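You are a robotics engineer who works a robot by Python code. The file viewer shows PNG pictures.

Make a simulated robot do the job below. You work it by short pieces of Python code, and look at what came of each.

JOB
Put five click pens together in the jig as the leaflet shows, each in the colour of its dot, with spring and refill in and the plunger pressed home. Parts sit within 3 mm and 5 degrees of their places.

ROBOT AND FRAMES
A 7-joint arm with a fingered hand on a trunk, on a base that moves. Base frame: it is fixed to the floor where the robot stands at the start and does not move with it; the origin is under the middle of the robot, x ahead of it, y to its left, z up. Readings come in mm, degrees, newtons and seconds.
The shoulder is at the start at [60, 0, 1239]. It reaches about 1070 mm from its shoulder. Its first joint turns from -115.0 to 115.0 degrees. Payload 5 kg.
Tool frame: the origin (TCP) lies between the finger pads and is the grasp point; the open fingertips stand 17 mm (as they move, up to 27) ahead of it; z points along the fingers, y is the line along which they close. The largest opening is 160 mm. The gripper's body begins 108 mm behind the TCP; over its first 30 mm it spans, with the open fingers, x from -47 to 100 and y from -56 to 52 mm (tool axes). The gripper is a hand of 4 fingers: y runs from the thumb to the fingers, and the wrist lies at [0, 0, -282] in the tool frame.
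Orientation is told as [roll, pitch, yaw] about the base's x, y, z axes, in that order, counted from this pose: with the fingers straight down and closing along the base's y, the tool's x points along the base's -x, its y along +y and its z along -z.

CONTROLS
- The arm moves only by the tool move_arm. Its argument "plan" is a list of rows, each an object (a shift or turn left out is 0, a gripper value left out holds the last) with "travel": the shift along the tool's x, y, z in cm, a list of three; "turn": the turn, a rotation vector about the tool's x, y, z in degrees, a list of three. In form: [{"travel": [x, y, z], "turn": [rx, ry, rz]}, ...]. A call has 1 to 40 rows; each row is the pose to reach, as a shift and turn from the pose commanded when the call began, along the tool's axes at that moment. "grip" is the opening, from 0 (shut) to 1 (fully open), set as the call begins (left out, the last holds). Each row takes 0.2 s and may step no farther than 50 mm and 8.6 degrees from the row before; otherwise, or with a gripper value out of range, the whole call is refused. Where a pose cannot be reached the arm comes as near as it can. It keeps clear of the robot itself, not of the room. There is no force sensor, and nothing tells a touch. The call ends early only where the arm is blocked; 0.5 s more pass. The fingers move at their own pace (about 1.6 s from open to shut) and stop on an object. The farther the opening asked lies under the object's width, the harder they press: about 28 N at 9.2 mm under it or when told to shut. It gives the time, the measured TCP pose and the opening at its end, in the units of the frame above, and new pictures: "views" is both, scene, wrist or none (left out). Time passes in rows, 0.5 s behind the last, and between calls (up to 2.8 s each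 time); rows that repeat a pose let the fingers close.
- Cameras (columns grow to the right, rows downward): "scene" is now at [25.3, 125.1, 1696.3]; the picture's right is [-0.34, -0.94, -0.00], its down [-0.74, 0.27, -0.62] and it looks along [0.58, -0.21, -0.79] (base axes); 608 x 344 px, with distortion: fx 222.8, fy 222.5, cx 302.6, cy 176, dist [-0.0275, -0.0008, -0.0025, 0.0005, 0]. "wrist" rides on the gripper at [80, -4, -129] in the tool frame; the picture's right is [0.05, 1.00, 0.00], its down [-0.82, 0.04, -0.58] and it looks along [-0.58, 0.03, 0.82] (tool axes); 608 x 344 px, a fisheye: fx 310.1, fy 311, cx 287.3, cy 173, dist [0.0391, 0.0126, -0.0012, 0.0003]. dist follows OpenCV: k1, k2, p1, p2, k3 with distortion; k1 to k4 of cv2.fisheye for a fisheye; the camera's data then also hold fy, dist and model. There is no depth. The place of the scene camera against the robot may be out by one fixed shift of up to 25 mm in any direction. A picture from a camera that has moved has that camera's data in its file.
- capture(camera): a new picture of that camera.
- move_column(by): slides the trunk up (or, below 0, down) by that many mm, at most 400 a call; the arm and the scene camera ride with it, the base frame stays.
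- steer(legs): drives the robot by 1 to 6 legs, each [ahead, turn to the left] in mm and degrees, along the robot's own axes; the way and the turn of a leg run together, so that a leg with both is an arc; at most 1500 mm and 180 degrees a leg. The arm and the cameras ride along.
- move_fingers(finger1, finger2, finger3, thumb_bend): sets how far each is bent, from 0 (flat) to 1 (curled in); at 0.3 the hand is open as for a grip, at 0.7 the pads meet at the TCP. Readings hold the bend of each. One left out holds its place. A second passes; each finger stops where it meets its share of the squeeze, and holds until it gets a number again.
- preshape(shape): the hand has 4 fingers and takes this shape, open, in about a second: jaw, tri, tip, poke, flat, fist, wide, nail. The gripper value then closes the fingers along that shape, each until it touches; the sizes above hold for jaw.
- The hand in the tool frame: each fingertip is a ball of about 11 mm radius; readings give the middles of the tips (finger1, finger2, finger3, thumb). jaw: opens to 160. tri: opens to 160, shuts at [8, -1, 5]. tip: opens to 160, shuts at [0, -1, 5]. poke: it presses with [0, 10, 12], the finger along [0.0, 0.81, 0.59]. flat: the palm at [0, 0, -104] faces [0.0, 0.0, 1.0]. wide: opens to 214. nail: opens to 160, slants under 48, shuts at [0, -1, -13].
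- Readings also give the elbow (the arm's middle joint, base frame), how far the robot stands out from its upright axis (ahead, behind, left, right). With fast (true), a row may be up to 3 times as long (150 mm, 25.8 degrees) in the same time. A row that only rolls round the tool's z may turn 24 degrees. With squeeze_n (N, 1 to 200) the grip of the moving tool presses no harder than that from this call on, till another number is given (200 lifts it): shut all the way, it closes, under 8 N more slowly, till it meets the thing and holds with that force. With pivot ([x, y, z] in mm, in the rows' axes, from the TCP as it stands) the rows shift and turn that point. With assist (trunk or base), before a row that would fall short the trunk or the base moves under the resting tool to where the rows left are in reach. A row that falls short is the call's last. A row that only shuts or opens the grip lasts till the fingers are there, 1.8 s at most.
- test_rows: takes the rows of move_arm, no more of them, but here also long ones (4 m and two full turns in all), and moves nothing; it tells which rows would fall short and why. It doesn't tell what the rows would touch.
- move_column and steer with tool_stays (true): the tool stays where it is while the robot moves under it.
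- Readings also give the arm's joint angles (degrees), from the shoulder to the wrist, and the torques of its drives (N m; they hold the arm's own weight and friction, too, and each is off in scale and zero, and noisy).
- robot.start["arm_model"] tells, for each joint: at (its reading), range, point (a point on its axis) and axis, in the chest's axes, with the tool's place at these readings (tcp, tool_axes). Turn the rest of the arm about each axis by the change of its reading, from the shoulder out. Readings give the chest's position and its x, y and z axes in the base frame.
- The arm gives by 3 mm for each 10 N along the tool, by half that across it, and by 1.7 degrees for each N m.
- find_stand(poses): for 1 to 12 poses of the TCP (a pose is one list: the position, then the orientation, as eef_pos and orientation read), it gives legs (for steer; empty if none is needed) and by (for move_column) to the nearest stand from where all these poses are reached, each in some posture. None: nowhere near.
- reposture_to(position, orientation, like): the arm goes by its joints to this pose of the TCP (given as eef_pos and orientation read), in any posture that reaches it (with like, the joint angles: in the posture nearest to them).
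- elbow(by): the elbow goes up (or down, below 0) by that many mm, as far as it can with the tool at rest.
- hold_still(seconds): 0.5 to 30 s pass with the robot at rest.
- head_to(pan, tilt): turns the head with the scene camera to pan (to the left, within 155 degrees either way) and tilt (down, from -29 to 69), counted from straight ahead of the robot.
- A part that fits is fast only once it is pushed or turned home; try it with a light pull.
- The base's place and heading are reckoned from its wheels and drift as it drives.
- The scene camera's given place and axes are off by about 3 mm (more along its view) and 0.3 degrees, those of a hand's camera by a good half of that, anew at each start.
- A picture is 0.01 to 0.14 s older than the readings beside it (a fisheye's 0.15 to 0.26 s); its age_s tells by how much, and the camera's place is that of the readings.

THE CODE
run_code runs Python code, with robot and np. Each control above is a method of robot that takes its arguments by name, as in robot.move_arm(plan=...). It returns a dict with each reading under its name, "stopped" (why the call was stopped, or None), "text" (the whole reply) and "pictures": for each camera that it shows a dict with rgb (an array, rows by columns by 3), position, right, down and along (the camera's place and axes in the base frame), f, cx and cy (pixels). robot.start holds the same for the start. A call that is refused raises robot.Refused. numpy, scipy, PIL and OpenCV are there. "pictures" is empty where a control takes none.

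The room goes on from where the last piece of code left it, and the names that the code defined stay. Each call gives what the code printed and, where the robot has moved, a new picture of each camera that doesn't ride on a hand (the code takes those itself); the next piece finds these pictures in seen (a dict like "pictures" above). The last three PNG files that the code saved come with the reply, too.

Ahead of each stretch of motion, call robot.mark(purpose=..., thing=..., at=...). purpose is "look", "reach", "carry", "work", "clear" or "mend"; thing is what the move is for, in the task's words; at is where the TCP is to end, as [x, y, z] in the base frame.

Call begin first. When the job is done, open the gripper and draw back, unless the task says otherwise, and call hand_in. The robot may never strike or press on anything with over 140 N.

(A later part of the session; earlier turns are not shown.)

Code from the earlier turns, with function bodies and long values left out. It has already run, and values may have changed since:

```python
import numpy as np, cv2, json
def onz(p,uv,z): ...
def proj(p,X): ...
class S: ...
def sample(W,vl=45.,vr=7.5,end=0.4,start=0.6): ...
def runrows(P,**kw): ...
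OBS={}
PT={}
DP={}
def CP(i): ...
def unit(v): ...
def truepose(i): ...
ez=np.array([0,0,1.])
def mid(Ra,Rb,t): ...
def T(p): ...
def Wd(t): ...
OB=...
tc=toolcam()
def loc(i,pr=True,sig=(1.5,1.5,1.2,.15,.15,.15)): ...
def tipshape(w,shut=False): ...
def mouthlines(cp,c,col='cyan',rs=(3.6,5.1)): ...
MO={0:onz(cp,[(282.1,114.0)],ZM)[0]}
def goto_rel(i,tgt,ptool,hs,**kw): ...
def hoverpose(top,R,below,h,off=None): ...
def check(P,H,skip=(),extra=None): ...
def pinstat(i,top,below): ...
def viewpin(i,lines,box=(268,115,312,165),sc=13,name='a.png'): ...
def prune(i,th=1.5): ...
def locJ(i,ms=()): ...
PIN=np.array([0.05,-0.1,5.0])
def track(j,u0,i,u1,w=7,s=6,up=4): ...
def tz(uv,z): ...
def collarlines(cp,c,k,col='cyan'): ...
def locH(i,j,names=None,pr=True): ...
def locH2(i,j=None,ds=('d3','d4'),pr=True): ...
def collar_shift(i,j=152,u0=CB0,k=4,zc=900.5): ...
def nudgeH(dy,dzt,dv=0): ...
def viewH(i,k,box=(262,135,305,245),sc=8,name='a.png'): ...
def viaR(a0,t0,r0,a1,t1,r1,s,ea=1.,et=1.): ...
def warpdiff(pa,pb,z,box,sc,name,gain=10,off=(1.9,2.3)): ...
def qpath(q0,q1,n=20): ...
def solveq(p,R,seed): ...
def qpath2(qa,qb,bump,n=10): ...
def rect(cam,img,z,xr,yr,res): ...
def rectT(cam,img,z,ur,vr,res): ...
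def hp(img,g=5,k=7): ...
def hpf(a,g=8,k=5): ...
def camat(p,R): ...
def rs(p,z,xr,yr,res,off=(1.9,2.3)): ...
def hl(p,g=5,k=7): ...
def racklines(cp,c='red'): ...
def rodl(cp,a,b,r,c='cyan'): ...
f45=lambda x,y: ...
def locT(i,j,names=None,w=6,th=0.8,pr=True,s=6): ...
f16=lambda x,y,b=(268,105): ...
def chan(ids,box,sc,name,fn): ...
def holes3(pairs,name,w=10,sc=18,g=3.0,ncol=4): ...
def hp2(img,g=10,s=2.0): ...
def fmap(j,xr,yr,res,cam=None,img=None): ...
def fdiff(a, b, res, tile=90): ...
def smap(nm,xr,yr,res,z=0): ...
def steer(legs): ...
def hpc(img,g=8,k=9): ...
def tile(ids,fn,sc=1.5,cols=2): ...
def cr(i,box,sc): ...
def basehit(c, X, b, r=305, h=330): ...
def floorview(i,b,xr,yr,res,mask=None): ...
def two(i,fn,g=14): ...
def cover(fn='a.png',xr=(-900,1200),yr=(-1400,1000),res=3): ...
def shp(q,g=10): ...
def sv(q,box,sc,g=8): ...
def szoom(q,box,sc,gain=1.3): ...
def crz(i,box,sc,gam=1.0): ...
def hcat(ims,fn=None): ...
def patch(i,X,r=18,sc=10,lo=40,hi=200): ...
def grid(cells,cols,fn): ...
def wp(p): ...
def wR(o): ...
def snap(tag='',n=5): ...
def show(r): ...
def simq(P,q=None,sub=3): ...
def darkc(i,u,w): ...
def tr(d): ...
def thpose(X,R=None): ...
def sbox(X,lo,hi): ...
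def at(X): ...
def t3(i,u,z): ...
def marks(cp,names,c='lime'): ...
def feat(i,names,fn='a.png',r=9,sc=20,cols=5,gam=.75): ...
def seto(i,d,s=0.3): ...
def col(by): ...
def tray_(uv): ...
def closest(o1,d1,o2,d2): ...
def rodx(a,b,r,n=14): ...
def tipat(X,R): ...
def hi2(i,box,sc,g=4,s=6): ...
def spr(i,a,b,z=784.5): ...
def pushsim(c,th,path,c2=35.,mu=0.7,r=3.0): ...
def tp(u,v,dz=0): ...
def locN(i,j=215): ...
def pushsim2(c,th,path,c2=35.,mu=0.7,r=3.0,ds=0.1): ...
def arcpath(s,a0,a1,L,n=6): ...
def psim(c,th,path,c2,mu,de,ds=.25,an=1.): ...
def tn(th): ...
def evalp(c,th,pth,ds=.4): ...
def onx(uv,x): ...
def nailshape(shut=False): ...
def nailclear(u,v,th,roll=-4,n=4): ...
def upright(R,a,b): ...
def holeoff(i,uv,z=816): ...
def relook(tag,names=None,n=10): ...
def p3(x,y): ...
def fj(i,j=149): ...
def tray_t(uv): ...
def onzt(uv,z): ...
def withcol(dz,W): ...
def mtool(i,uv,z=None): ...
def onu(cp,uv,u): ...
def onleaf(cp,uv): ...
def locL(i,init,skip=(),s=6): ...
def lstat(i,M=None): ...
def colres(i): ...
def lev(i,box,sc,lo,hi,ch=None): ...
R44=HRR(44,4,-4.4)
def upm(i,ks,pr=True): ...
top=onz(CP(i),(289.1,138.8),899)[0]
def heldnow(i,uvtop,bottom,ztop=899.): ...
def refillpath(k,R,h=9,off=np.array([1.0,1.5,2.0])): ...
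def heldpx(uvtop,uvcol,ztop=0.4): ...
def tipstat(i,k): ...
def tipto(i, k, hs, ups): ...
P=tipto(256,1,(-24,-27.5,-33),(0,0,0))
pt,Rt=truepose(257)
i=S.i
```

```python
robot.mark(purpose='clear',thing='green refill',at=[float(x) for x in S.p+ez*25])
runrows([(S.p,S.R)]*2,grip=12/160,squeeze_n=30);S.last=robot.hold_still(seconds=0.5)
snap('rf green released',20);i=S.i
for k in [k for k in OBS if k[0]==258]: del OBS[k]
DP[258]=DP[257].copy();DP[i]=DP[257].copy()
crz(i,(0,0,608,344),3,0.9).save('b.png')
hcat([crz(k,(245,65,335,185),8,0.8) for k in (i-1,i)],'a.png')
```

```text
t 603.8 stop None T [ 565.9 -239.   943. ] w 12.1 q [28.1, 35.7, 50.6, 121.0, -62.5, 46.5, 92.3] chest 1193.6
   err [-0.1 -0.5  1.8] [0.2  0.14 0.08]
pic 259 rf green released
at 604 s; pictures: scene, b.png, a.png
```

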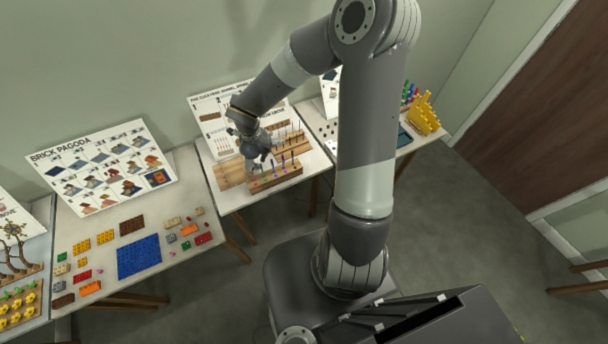

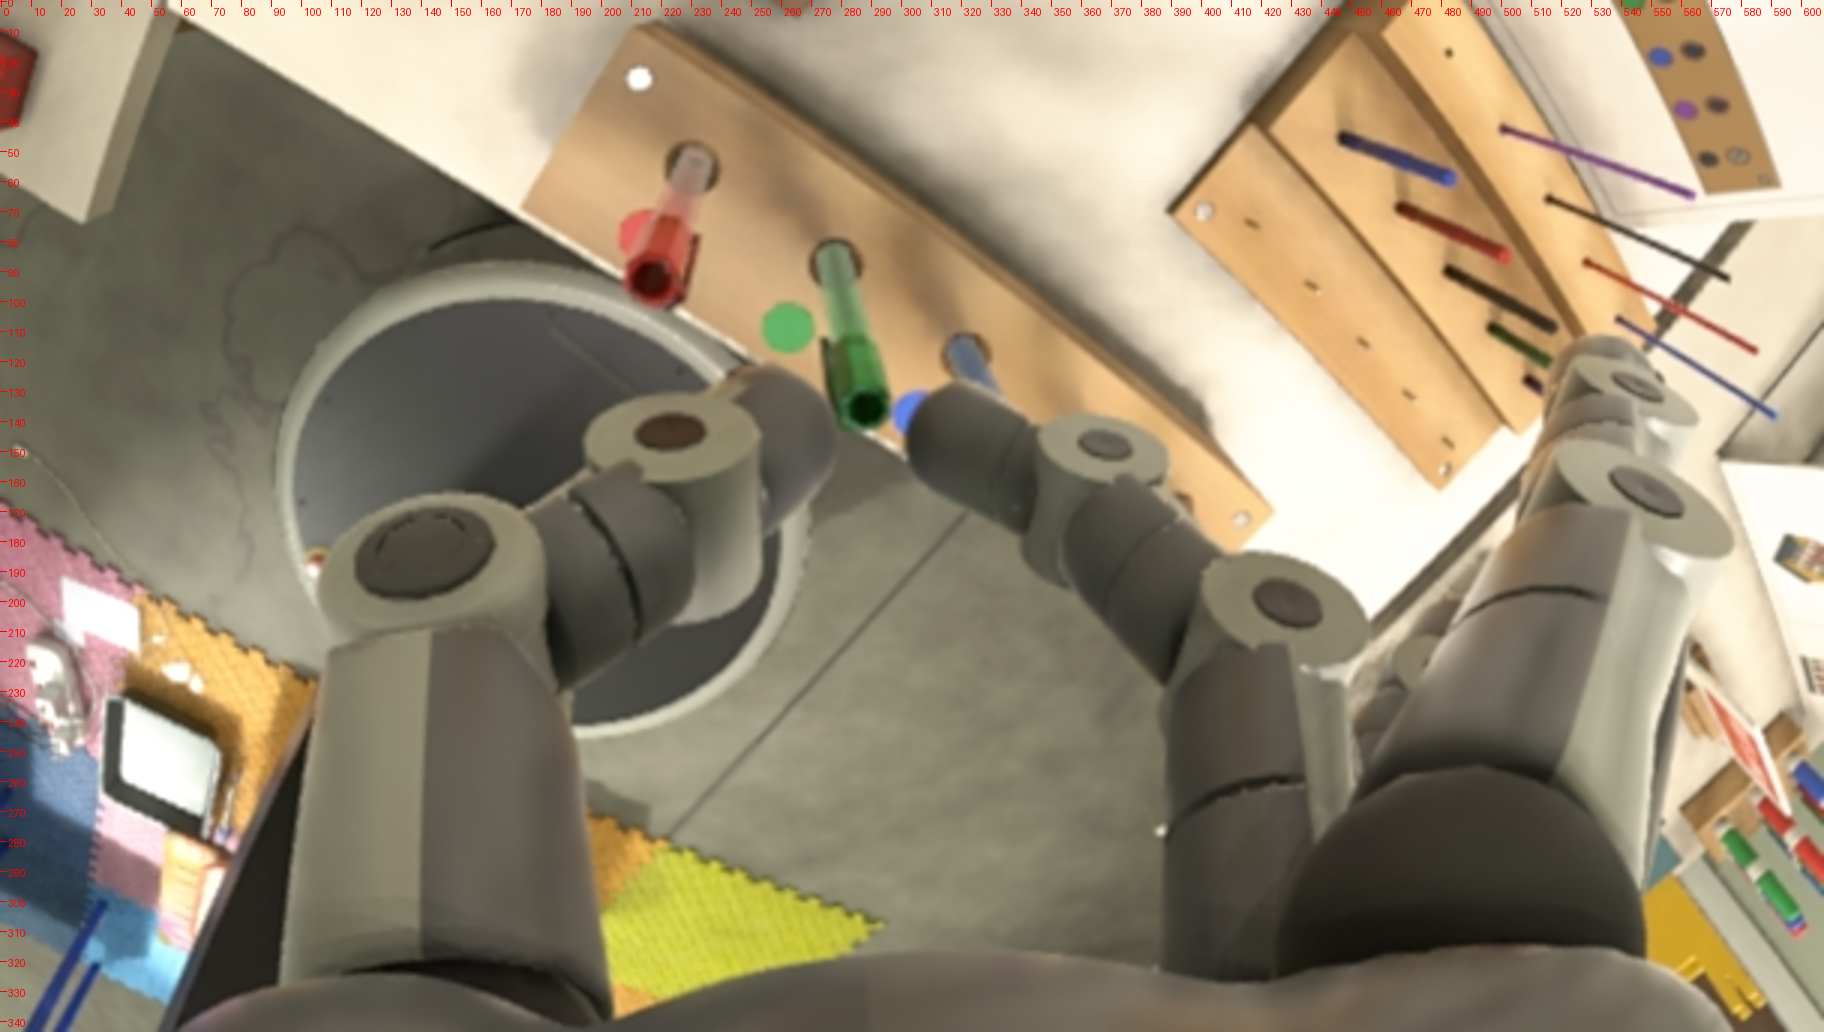

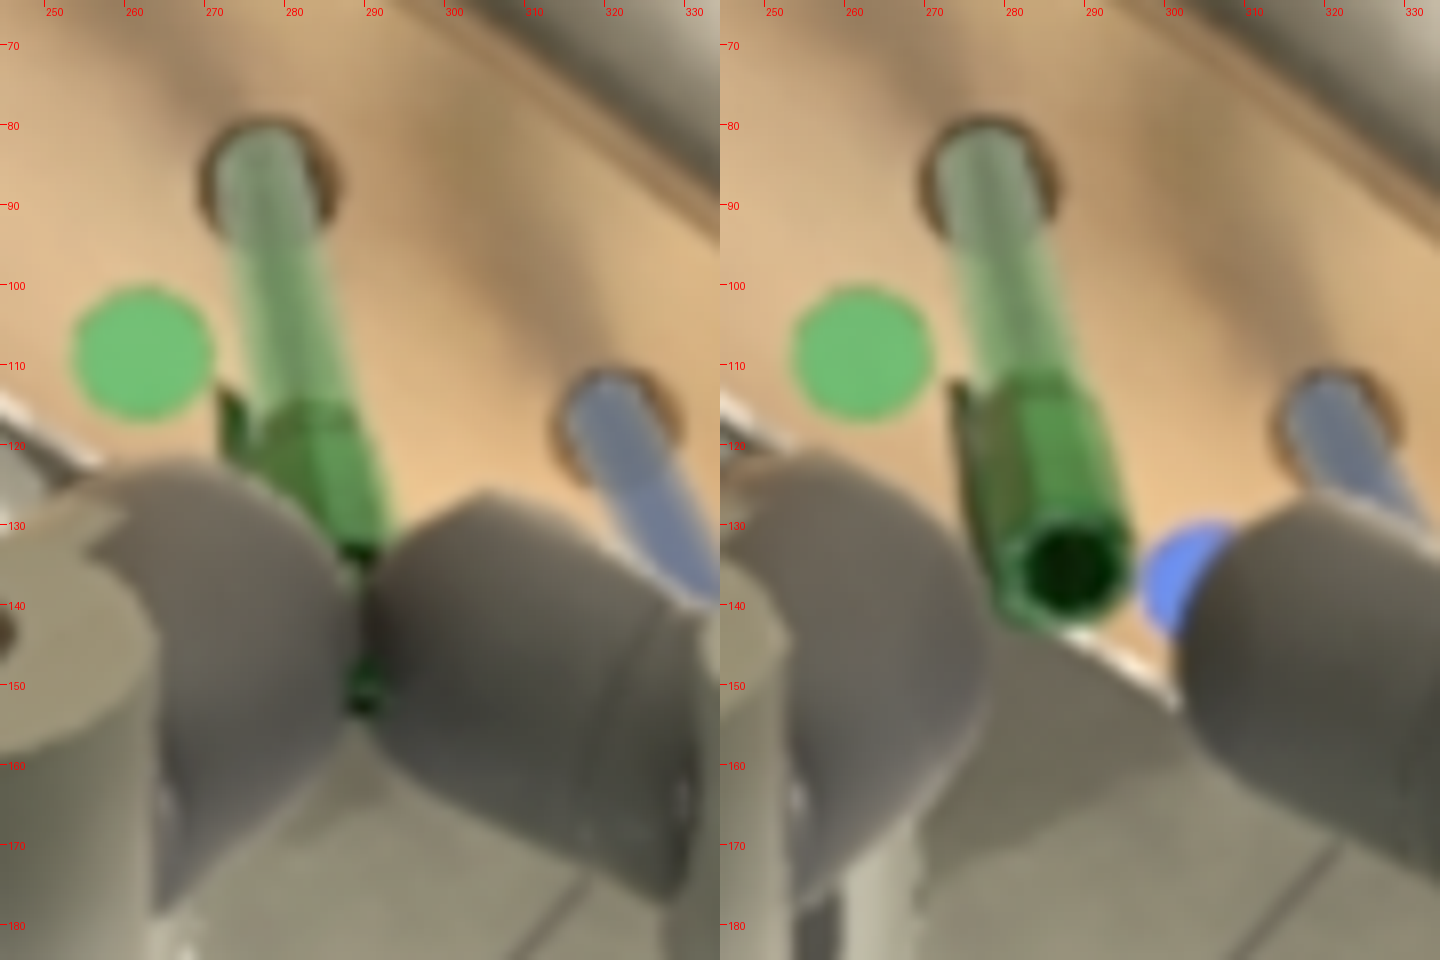

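```python
def torf(k,R=None,off=np.array([1.8,3.0,2.0])):
    R=R44 if R is None else R
    ph=hoverpose(PT['rf%dt'%k],R,5,18,off=off);a=T(S.p);b=T(ph)
    f=lambda s,z:Wd([a[0]+(b[0]-a[0])*s,a[1]+(b[1]-a[1])*s,z])
    return [(f(.02,a[2]+12),S.R),(f(.25,a[2]+24),mid(S.R,R,.3)),(f(.7,955),mid(S.R,R,.8)),(f(.97,930),R),(ph,R)]
P=sample(torf(1),vl=36,start=0.4,end=0.35)
check(P,tipshape(12))
robot.mark(purpose='reach',thing='purple refill',at=[float(x) for x in PT['rf1t']-5*ez])
runrows(P);S.last=robot.hold_still(seconds=0.5)
snap('hover rf1',10);i=S.i
def locR(i,refs,skip=(),init=None):
    DP[i]=np.array(DP[refs[0]] if init is None else init,float)
    for it,s in enumerate((7,3)):
        for k in [k for k in OBS if k[0]==i]: del OBS[k]
        best={}
        for j in refs:
            for (jj,n) in [k for k in OBS if k[0]==j]:
                if n in skip or n[0]=='m': continue
                u0=np.array(OBS[(j,n)][:2]);u1=u0+proj(CP(i),PT[n])[0]-proj(CP(j),PT[n])[0]
                if not(8<u1[0]<600 and 8<u1[1]<336): continue
                try: u,sc=track(j,u0,i,u1,w=5,s=s)
                except Exception: continue
                if sc>.82 and sc>best.get(n,(0,0))[1]: best[n]=(u,sc)
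        for n,(u,sc) in best.items(): OBS[(i,n)]=(u[0],u[1],0.4)
        loc(i,False,sig=(2.5,2.5,2,.25,.25,.25));prune(i,1.6);loc(i,it==1,sig=(2.5,2.5,2,.25,.25,.25))
locR(i,(251,252,210),skip=('rf0t','rf0b'))
feat(i,['rf1t','rf1b','rf2b','pl1t','pl2t','pl3t','pl4t','jscrewR','rscrewR','rscrewL','h0','h1','m1','m2'],'a.png',r=8,sc=16,cols=7)
crz(i,(0,0,608,344),2,0.9).save('b.png')
```

```text
q range [ 30.  35.  44.  84. -64.  49.  60.] [ 32.  56.  52. 120. -60.  62.  89.] max step [1.8 3.5 1.5 5.8 1.7 2.6 5.4]
9 rows; nearest: [(6.4, 'bar1', 'thtip', 0), (8.6, 'rf1', 'thtip', 8), (13.2, 'rf2', 'f2tip', 8), (19.9, 'bar2', 'f2tip', 0)]
every row is in reach
t 606.6 stop None T [ 738.3 -389.   915.9] w 12.2 q [29.3, 55.6, 43.5, 84.9, -63.1, 60.8, 59.8] chest 1192.9
   err [-1.1 -0.3  1. ] [-0.13  0.    0.11]
pic 260 hover rf1
loc 260 [-0.29  0.35  0.72  0.13  0.19  0.05] sd [0.32 0.44 0.56] res {'rf1b': [0.5, -0.2], 'pl2t': [-0.0, -0.2], 'pl3t': [-0.4, 0.1], 'h1': [-0.1, 0.3], 'rscrewR': [-0.1, 0.0], 'rscrewL': [0.1, 0.1]}
at 607 s; pictures: scene, a.png, b.png
```

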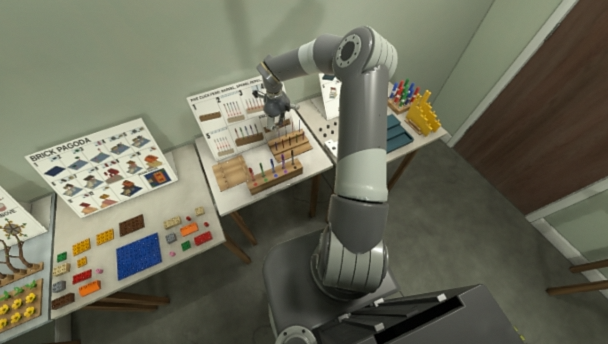

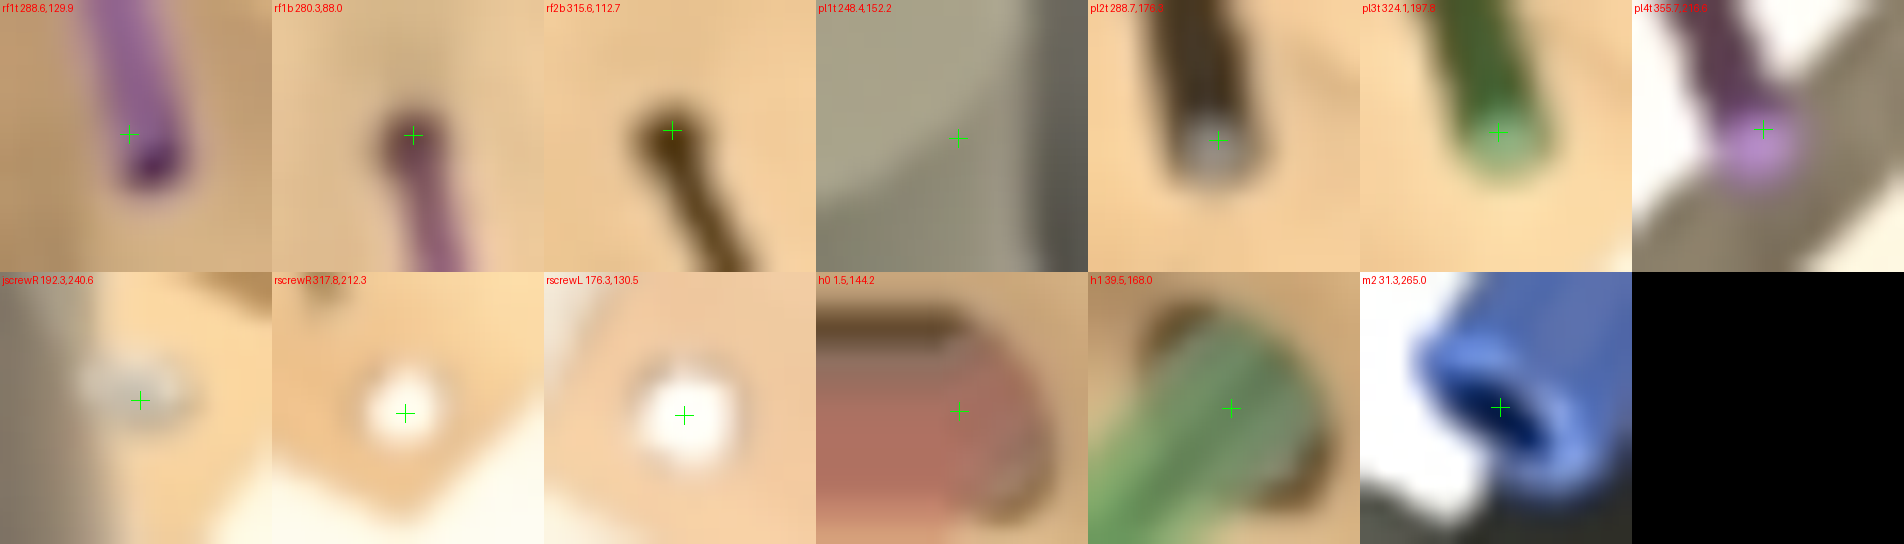

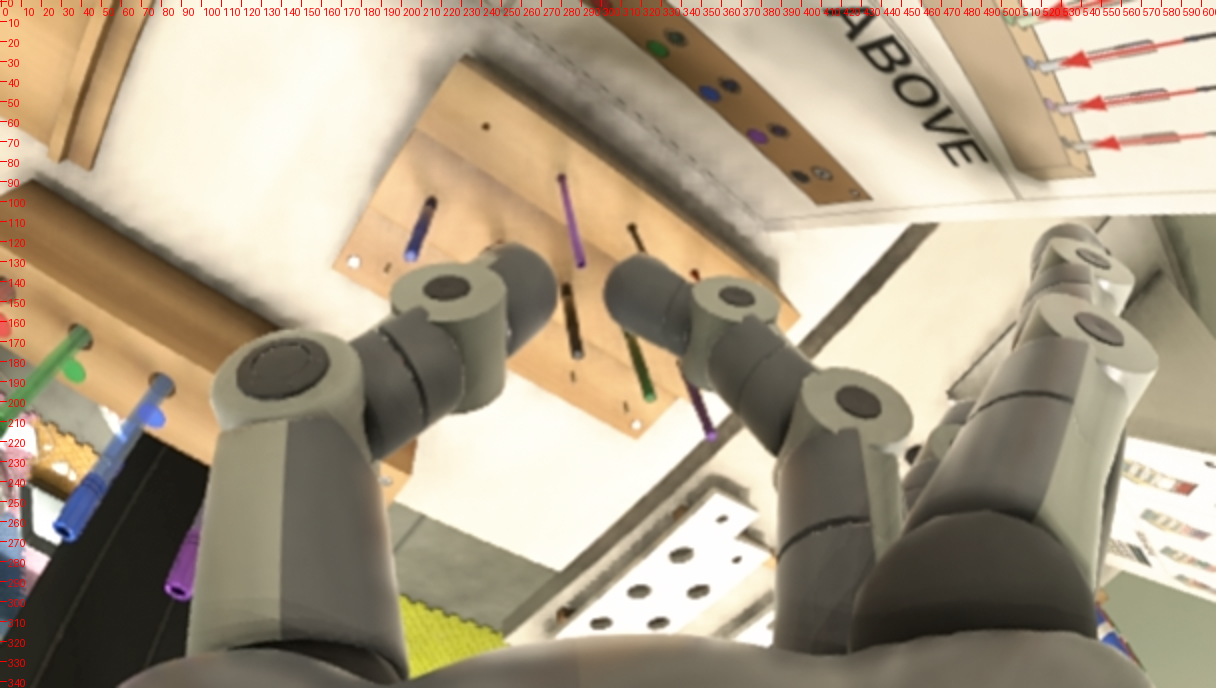

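```python
i=260
seto(i,{'rf1b':(0,.6),'rf2b':(-.1,.6),'pl4t':(-.3,.8),'jscrewR':(-.2,-.2),'m2':(-.5,.5)},0.4);loc(i,sig=(2.5,2.5,2,.25,.25,.25))
def pickdown(i,k,uv,kind='rf',ztop=899.,below=5,r=1.5):
    global top
    top=onz(CP(i),uv,ztop)[0];print('top',T(top).round(1));pinstat(i,top,below)
    runrows(goto_rel(i,top-below*ez,PIN+[0,.4,0],(11,4,0)));S.last=robot.hold_still(seconds=0.5)
    snap('at %s%d'%(kind,k),10);j=S.i
    locT(j,i,names=[n for (a,n) in OBS if a==i and n[0]!='m'],w=5,s=7,pr=False);print(DP[j].round(2),len([1 for q in OBS if q[0]==j]));pinstat(j,top,below)
    viewpin(j,rodl(CP(j),top,top-below*ez,r)+[(proj(tc,PIN+np.array([[-3,0,0],[3,0,0]])),'magenta')],box=(268,120,312,170))
pickdown(260,1,(290.0,131.6))
```

```text
loc 260 [-0.18  0.61  0.46  0.06  0.23  0.15] sd [0.28 0.35 0.45] res {'rf1b': [0.1, -0.3], 'pl2t': [0.0, 0.1], 'pl3t': [-0.5, 0.4], 'h1': [-0.4, 0.2], 'rscrewR': [-0.2, 0.2], 'rscrewL': [0.0, 0.2], 'rf2b': [0.2, -0.3], 'pl4t': [0.2, -0.4], 'jscrewR': [0.0, 0.3], 'm2': [0.3, -0.3]}
top [ 742.  -387.2  899. ]
pinch above wanted 18.5 needed shift tool [2.56 0.92 0.24]
t 608.1 stop None T [ 743.2 -387.4  898.3] w 12.2 q [28.1, 57.4, 42.4, 83.8, -63.5, 59.5, 60.6] chest 1192.9
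   err [1.3 0.8 2. ] [-0.13  0.    0.21]
pic 261 at rf1
[-0.94  0.77  0.42  0.05  0.08  0.02] 6
pinch above wanted 0.9 needed shift tool [-2.82 -0.12 -0.2 ]
at 609 s; pictures: scene, a.png
```

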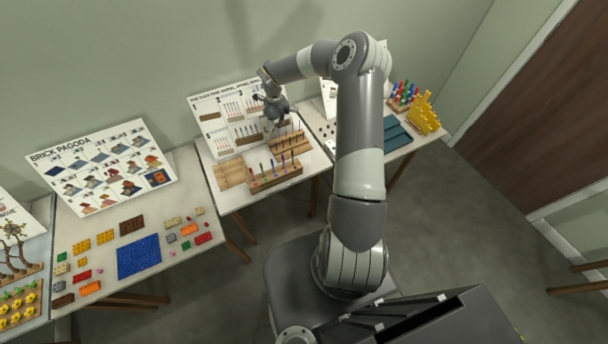

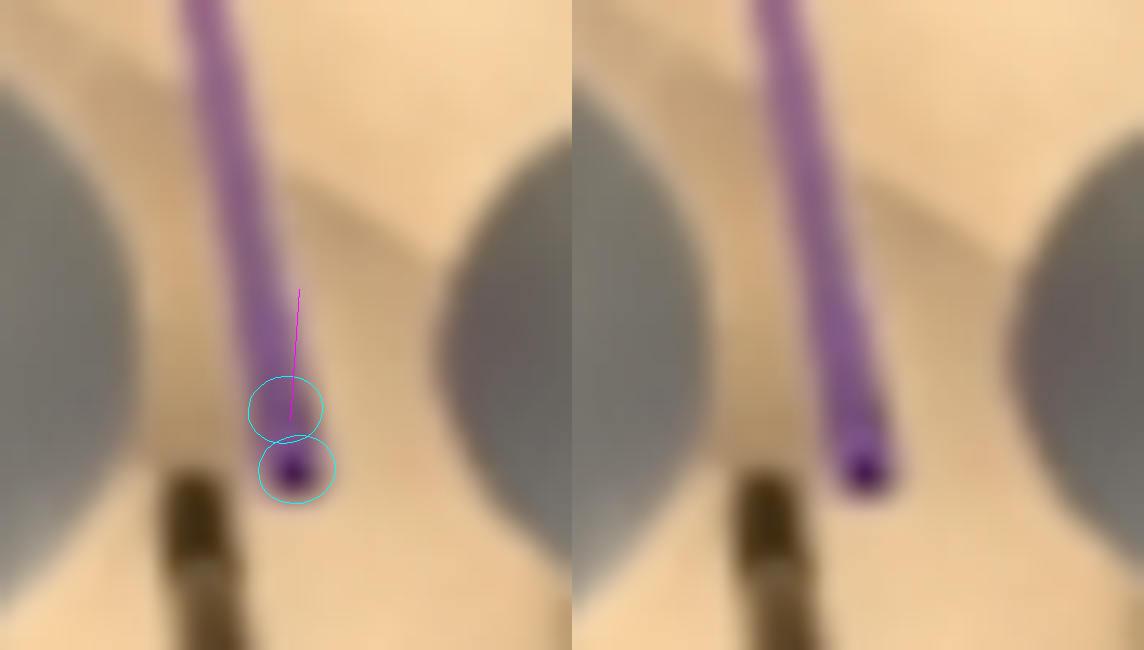

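```python
def shutat(dx,dy,dz,g=1.2,tag='shut',sq=5):
    p=S.p+S.R@np.array([dx,dy,0.])*[1,1,0]+ez*dz
    runrows([(p,S.R)]*5,grip=g/160,squeeze_n=sq);S.last=robot.hold_still(seconds=0.6)
    snap(tag,10);i=S.i
    locT(i,i-1,w=5,s=7,pr=False);print(DP[i].round(2),S.last['gripper_width'],S.last['fingertips'][1],S.last['fingertips'][3]);return i
i=shutat(-2.2,0,-0.7,tag='rf1 shut');pinstat(i,top,5)
hcat([crz(k,(255,80,325,180),8,0.8) for k in (i-1,i,253)],'a.png')
```

```text
t 610.0 stop None T [ 740.7 -386.5  898.7] w 0.3 q [28.3, 57.2, 42.4, 84.3, -63.5, 59.2, 60.9] chest 1192.9
   err [0.2 2.8 3.1] [-0.13  0.    0.21]
pic 262 rf1 shut
[0.38 1.76 0.71 0.07 0.11 0.04] 0.3 [0.2, 8.7, 6.4] [-0.6, -12.7, 4.5]
pinch above wanted 0.4 needed shift tool [-0.76  0.83  0.01]
at 611 s; pictures: scene, a.png
```

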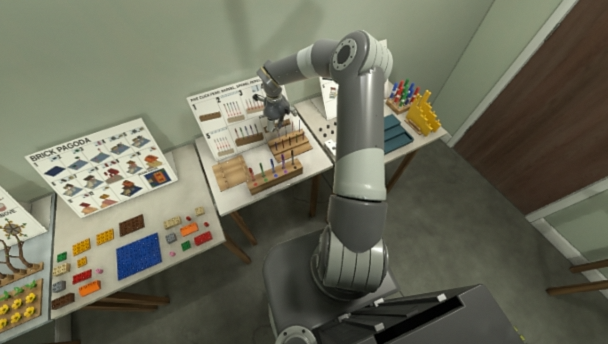

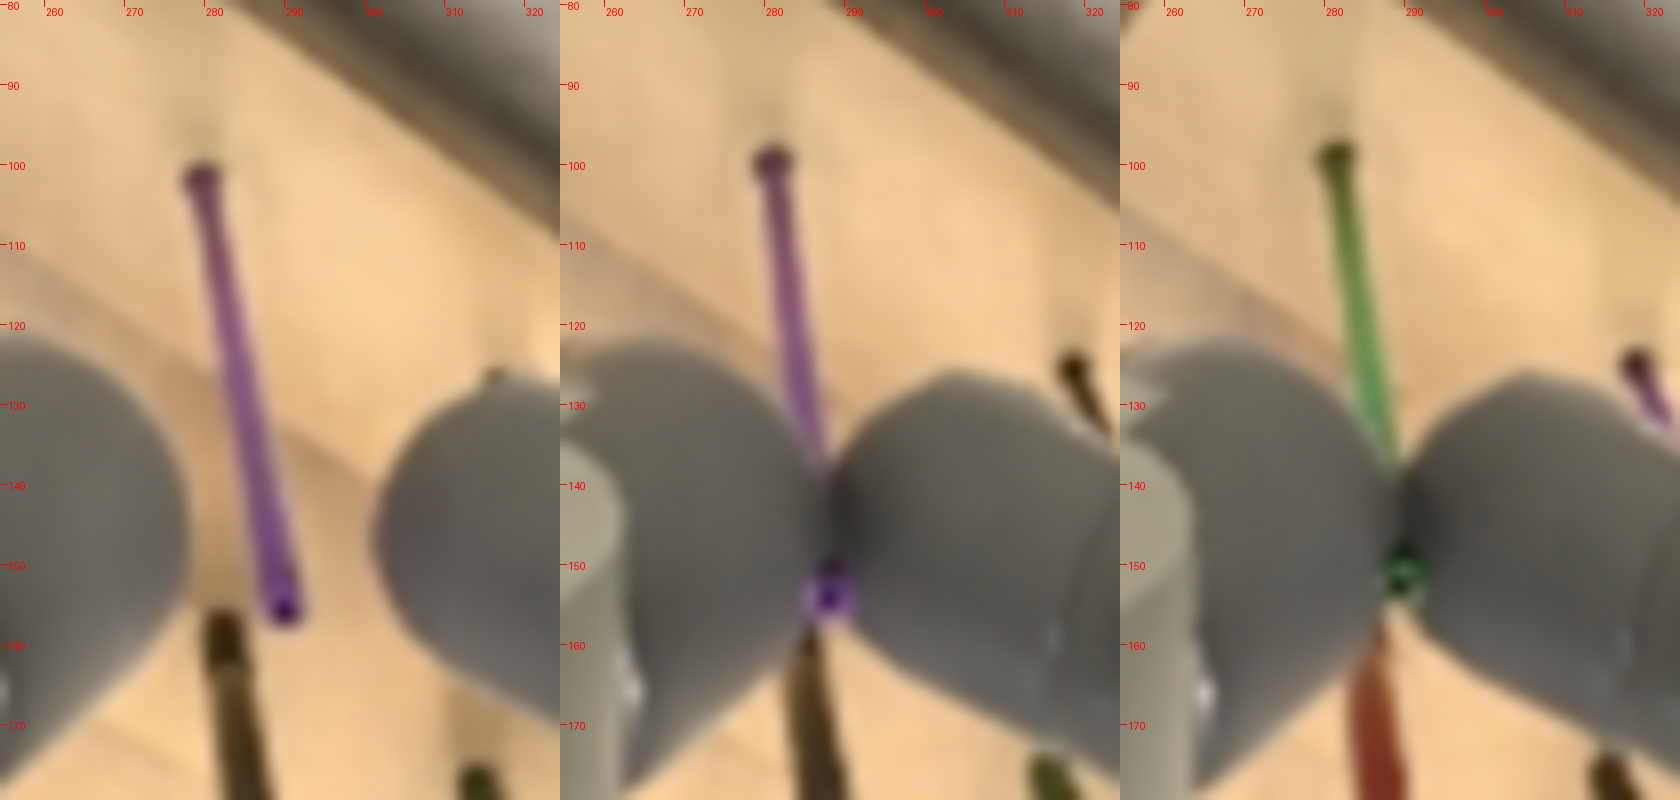

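```python
robot.mark(purpose='carry',thing='purple refill',at=[float(x) for x in MO[3]+ez*14])
col(60);OB.pop('rf1');snap('rf1 lifted',10);i=S.i;DP[i]=DP[i-1].copy()
hcat([crz(k,(255,80,325,180),8,0.8) for k in (i-1,i,254)],'a.png')
```

```text
t 611.9 stop None T [ 740.9 -387.2  957.5] w 0.1 q [29.0, 57.9, 43.6, 84.3, -65.1, 59.8, 61.4] chest 1251.9
   err [0.6 2.1 1.9] [-0.2   0.07  0.11]
pic 263 rf1 lifted
at 612 s; pictures: scene, a.png
```

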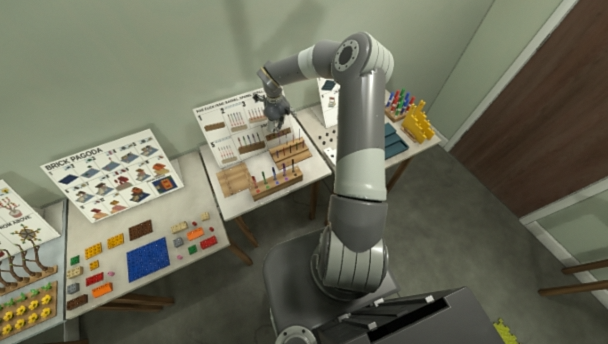

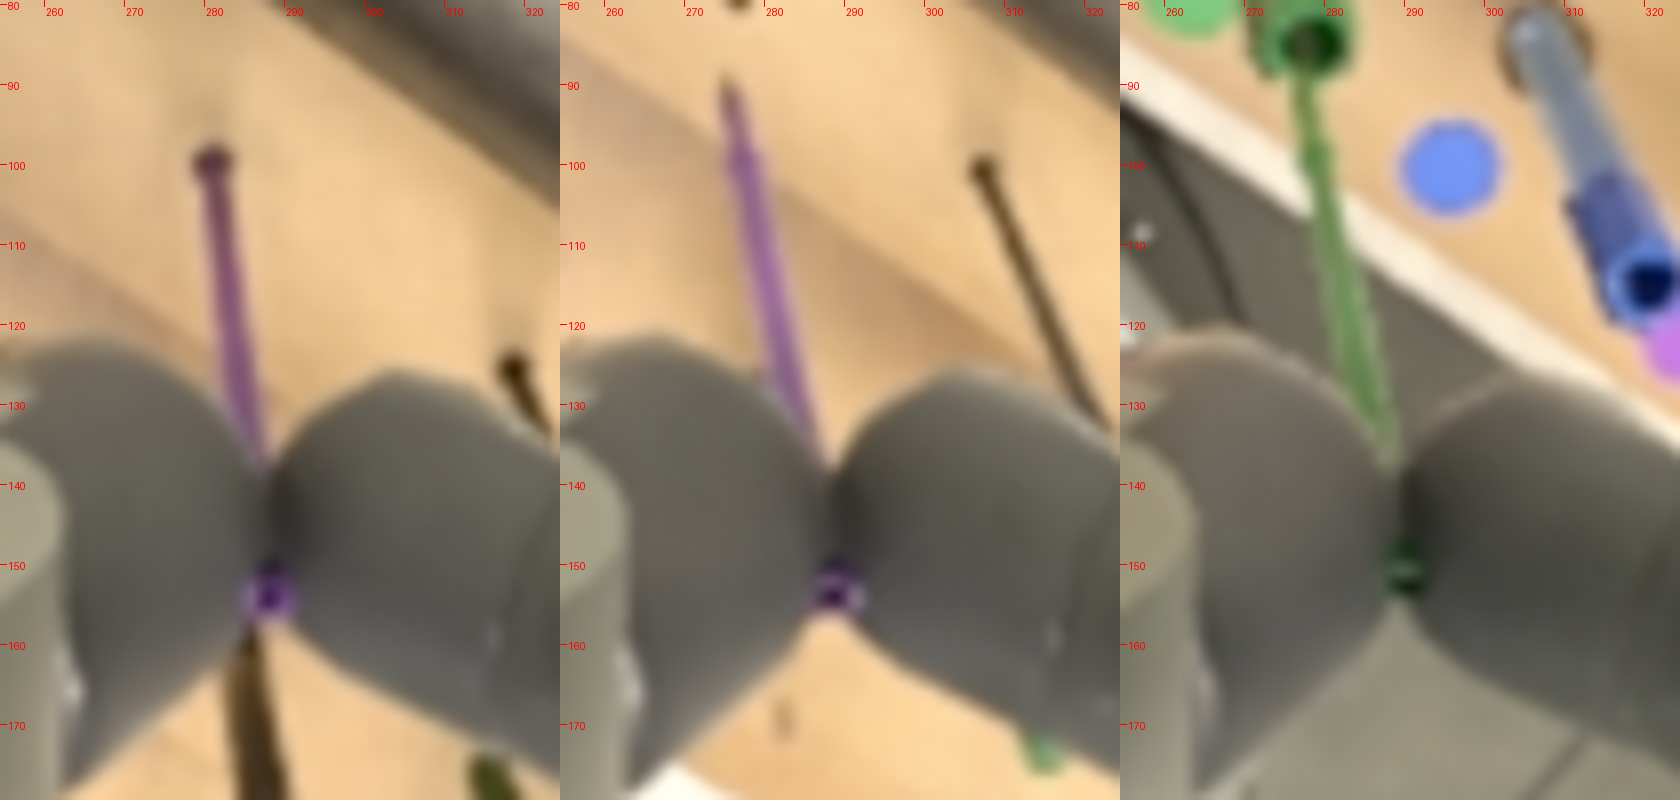

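```python
RTOP,TIP=heldpx((288.6,154.0),(277.3,99.7));print(RTOP.round(1),TIP.round(1),proj(tc,TIP))
def refillpath2(k,R,h=8,off=np.array([0.8,1.0,1.8])):
    pe=MO[k]+ez*h-R@TIP-off;a=T(S.p);b=T(pe)
    f=lambda s,z:Wd([a[0]+(b[0]-a[0])*s,a[1]+(b[1]-a[1])*s,z])
    return [(f(.12,a[2]+42),mid(S.R,R,.3)),(f(.45,b[2]+6),mid(S.R,R,.7)),(f(.85,b[2]+11),R),(pe,R)],pe
def carryrf(k,tag):
    Ru=upright(S.R,RTOP,TIP);W,pe=refillpath2(k,Ru);P=sample(W,vl=28,start=0.45,end=0.25)
    check(P,tipshape(3,True),extra=rodx(RTOP,TIP,1.5))
    r=runrows(P);S.last=robot.hold_still(seconds=0.5)
    snap(tag,15);i=S.i
    DP[i]=np.array([-0.5,1.,1.5,0,0,0.]);locJ(i,[m for m in range(5) if m!=k])
    tipstat(i,k);print('mouth px',proj(CP(i),MO[k]))
    viewpin(i,mouthlines(CP(i),MO[k],rs=(3,4.6))+[(proj(tc,np.array([RTOP,TIP])),'magenta'),(proj(tc,RTOP+unit(TIP-RTOP)*82+np.array([[0,-3,0],[0,3,0]])),'magenta')],box=(260,70,305,160),sc=12)
    crz(i,(0,0,608,344),2,0.9).save('b.png')
carryrf(3,'rf over purple')
```

```text
[-1.4 -0.9  0.4] [ -6.6 -11.3 107.8] [[275.1  89.2]]
q range [ 30.  32.  44.  86. -65.  51.  61.] [ 43.  56.  55. 120. -57.  62.  75.] max step [2.1 3.6 1.7 5.3 1.2 2.3 2.5]
10 rows; nearest: [(6.5, 'bar3', 'part', 9), (31.2, 'pl1', 'part', 1), (31.9, 'rf2', 'part', 0), (36.0, 'bar4', 'part', 9)]
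every row is in reach
t 614.2 stop None T [ 567.2 -331.  1043.2] w 0.1 q [43.0, 31.3, 54.8, 120.3, -56.6, 49.9, 74.3] chest 1252.0
   err [-0.3  1.   0.7] [ 0.19 -0.28  0.34]
pic 264 rf over purple
loc 264 [ 0.    0.53  1.5   0.05 -0.05  0.09] sd [0.36 0.35 0.62] res {'jscrewR': [-0.1, -0.0], 'd3': [0.1, -0.1], 'd4': [0.0, -0.1], 'm1': [-0.3, 0.5], 'm2': [0.1, -0.9], 'm4': [0.1, 0.3]}
tip above mouth 7.7 shift T [ 0.57 -0.63] lean deg [0.22 0.17]
mouth px [[275.54  86.37]]
at 615 s; pictures: scene, a.png, b.png
```

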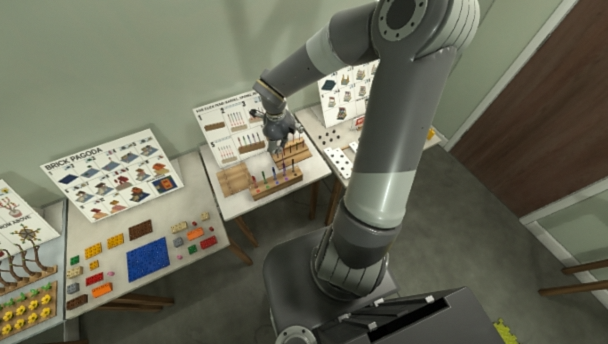

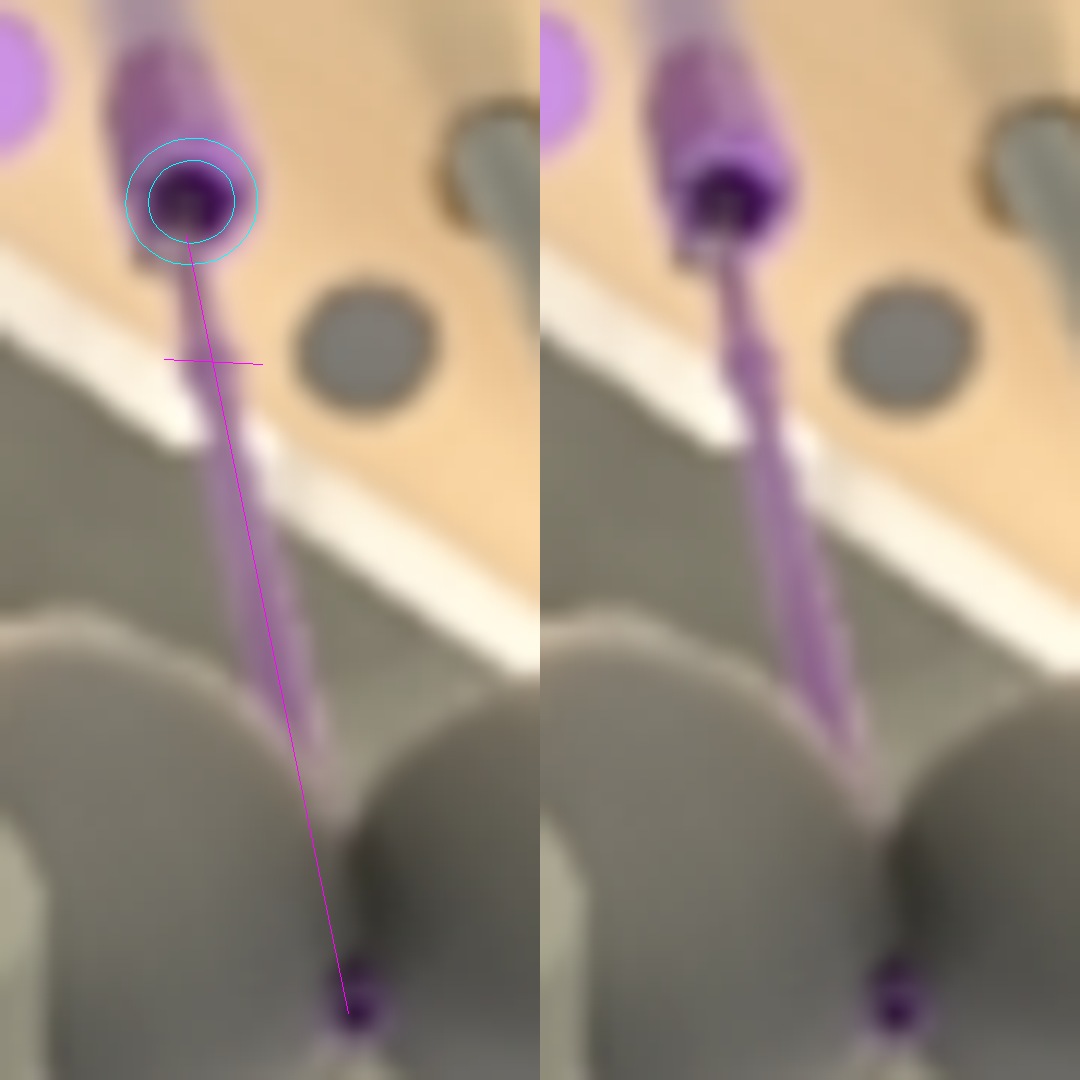

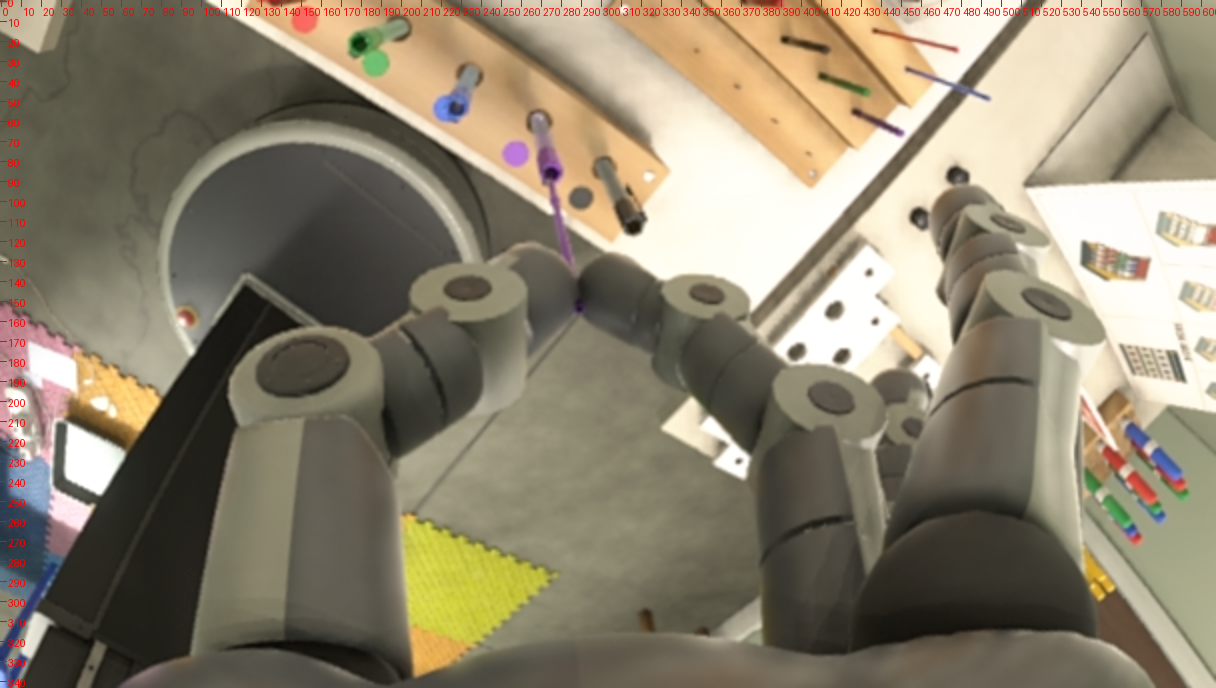

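```python
def lowerrf(i,k,tag):
    pt,Rt=truepose(i);col(-(pt[2]-943.6));S.last=robot.hold_still(seconds=0.5)
    snap(tag,10);j=S.i;DP[j]=DP[i].copy();print(S.last['joint torques'],S.last['gripper_width'])
    hcat([crz(m,(245,65,335,185),7,0.8) for m in (i,j,258)],'a.png')
lowerrf(264,3,'rf in purple')
```

```text
t 616.5 stop None T [ 569.  -331.5  942.4] w 0.1 q [43.1, 31.4, 55.1, 120.0, -56.5, 50.3, 74.0] chest 1151.1
   err [1.6 0.8 0.3] [ 0.27 -0.07  0.25]
pic 265 rf in purple
[0.95, -15.51, 5.8, -8.74, -0.19, -0.23, 0.15] 0.1
at 617 s; pictures: scene, a.png
```

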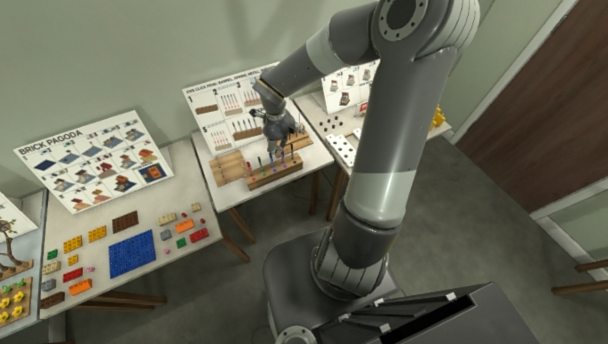

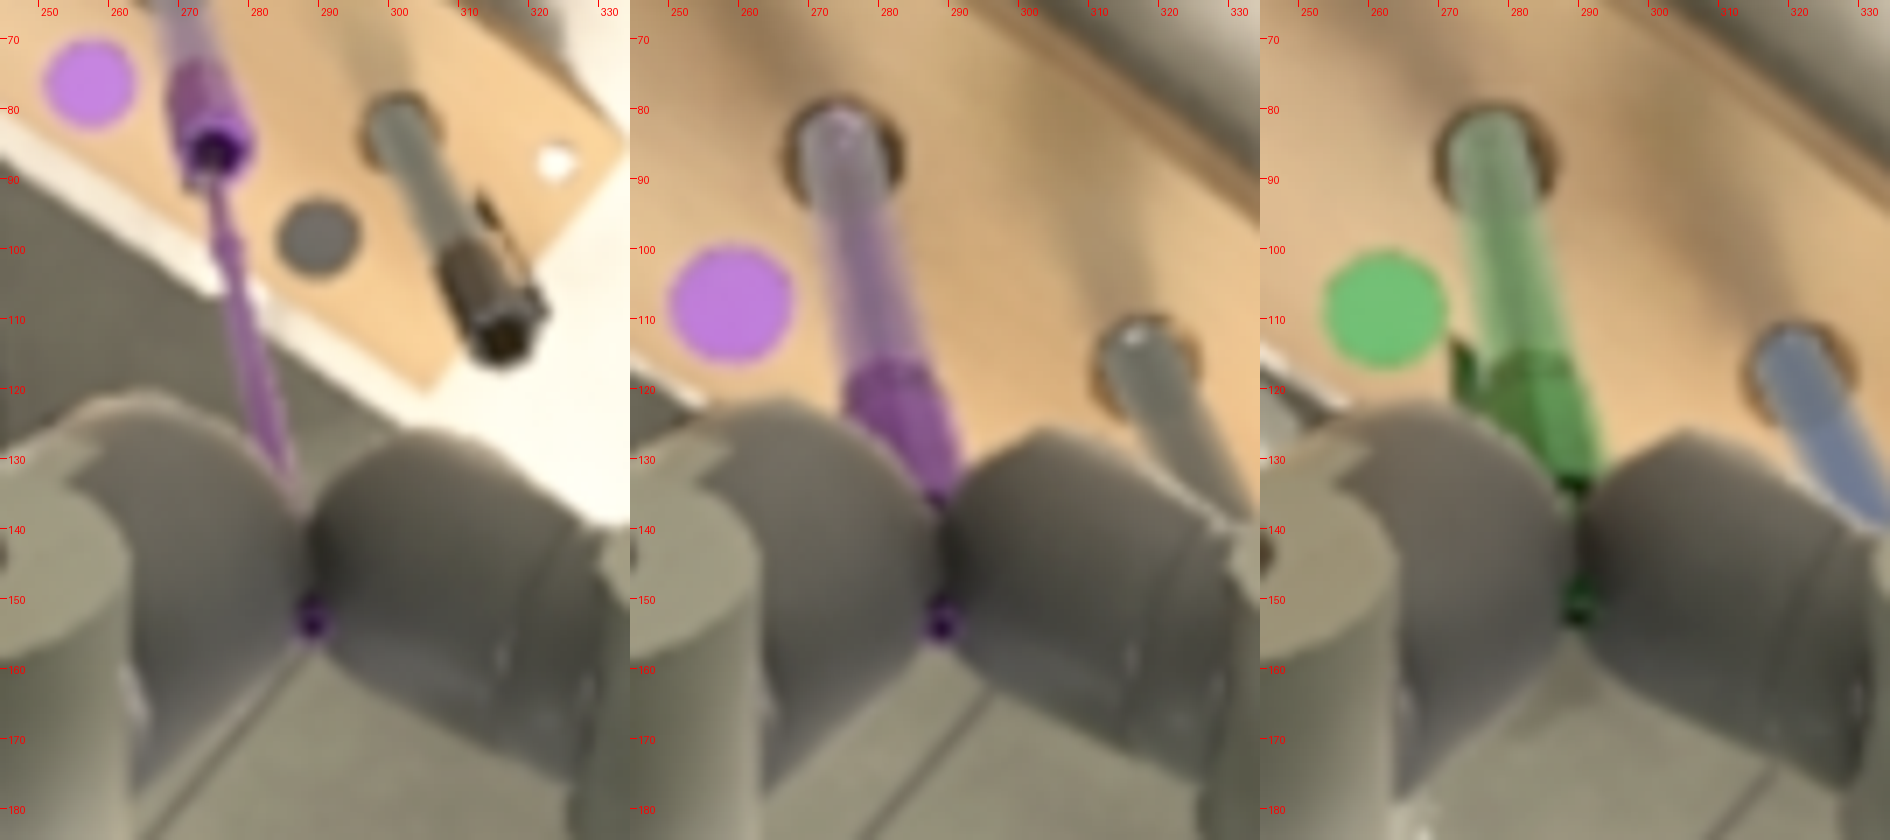

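```python
def releaserf(k,thing):
    robot.mark(purpose='clear',thing=thing,at=[float(x) for x in S.p+ez*25])
    runrows([(S.p,S.R)],grip=12/160,squeeze_n=30);S.last=robot.hold_still(seconds=0.5)
    snap(thing+' released',20);i=S.i;DP[i]=DP[i-1].copy();print(S.last['gripper_width'])
    hcat([crz(m,(245,65,335,185),7,0.7) for m in (i-1,i,259)],'a.png')
releaserf(3,'purple refill')
```

```text
t 618.5 stop None T [ 568.8 -331.4  941.9] w 12.0 q [43.1, 31.5, 55.0, 120.1, -56.6, 50.3, 74.0] chest 1151.2
   err [ 1.4  0.9 -0.2] [ 0.27 -0.07  0.25]
pic 266 purple refill released
12.0
at 619 s; pictures: scene, a.png
```

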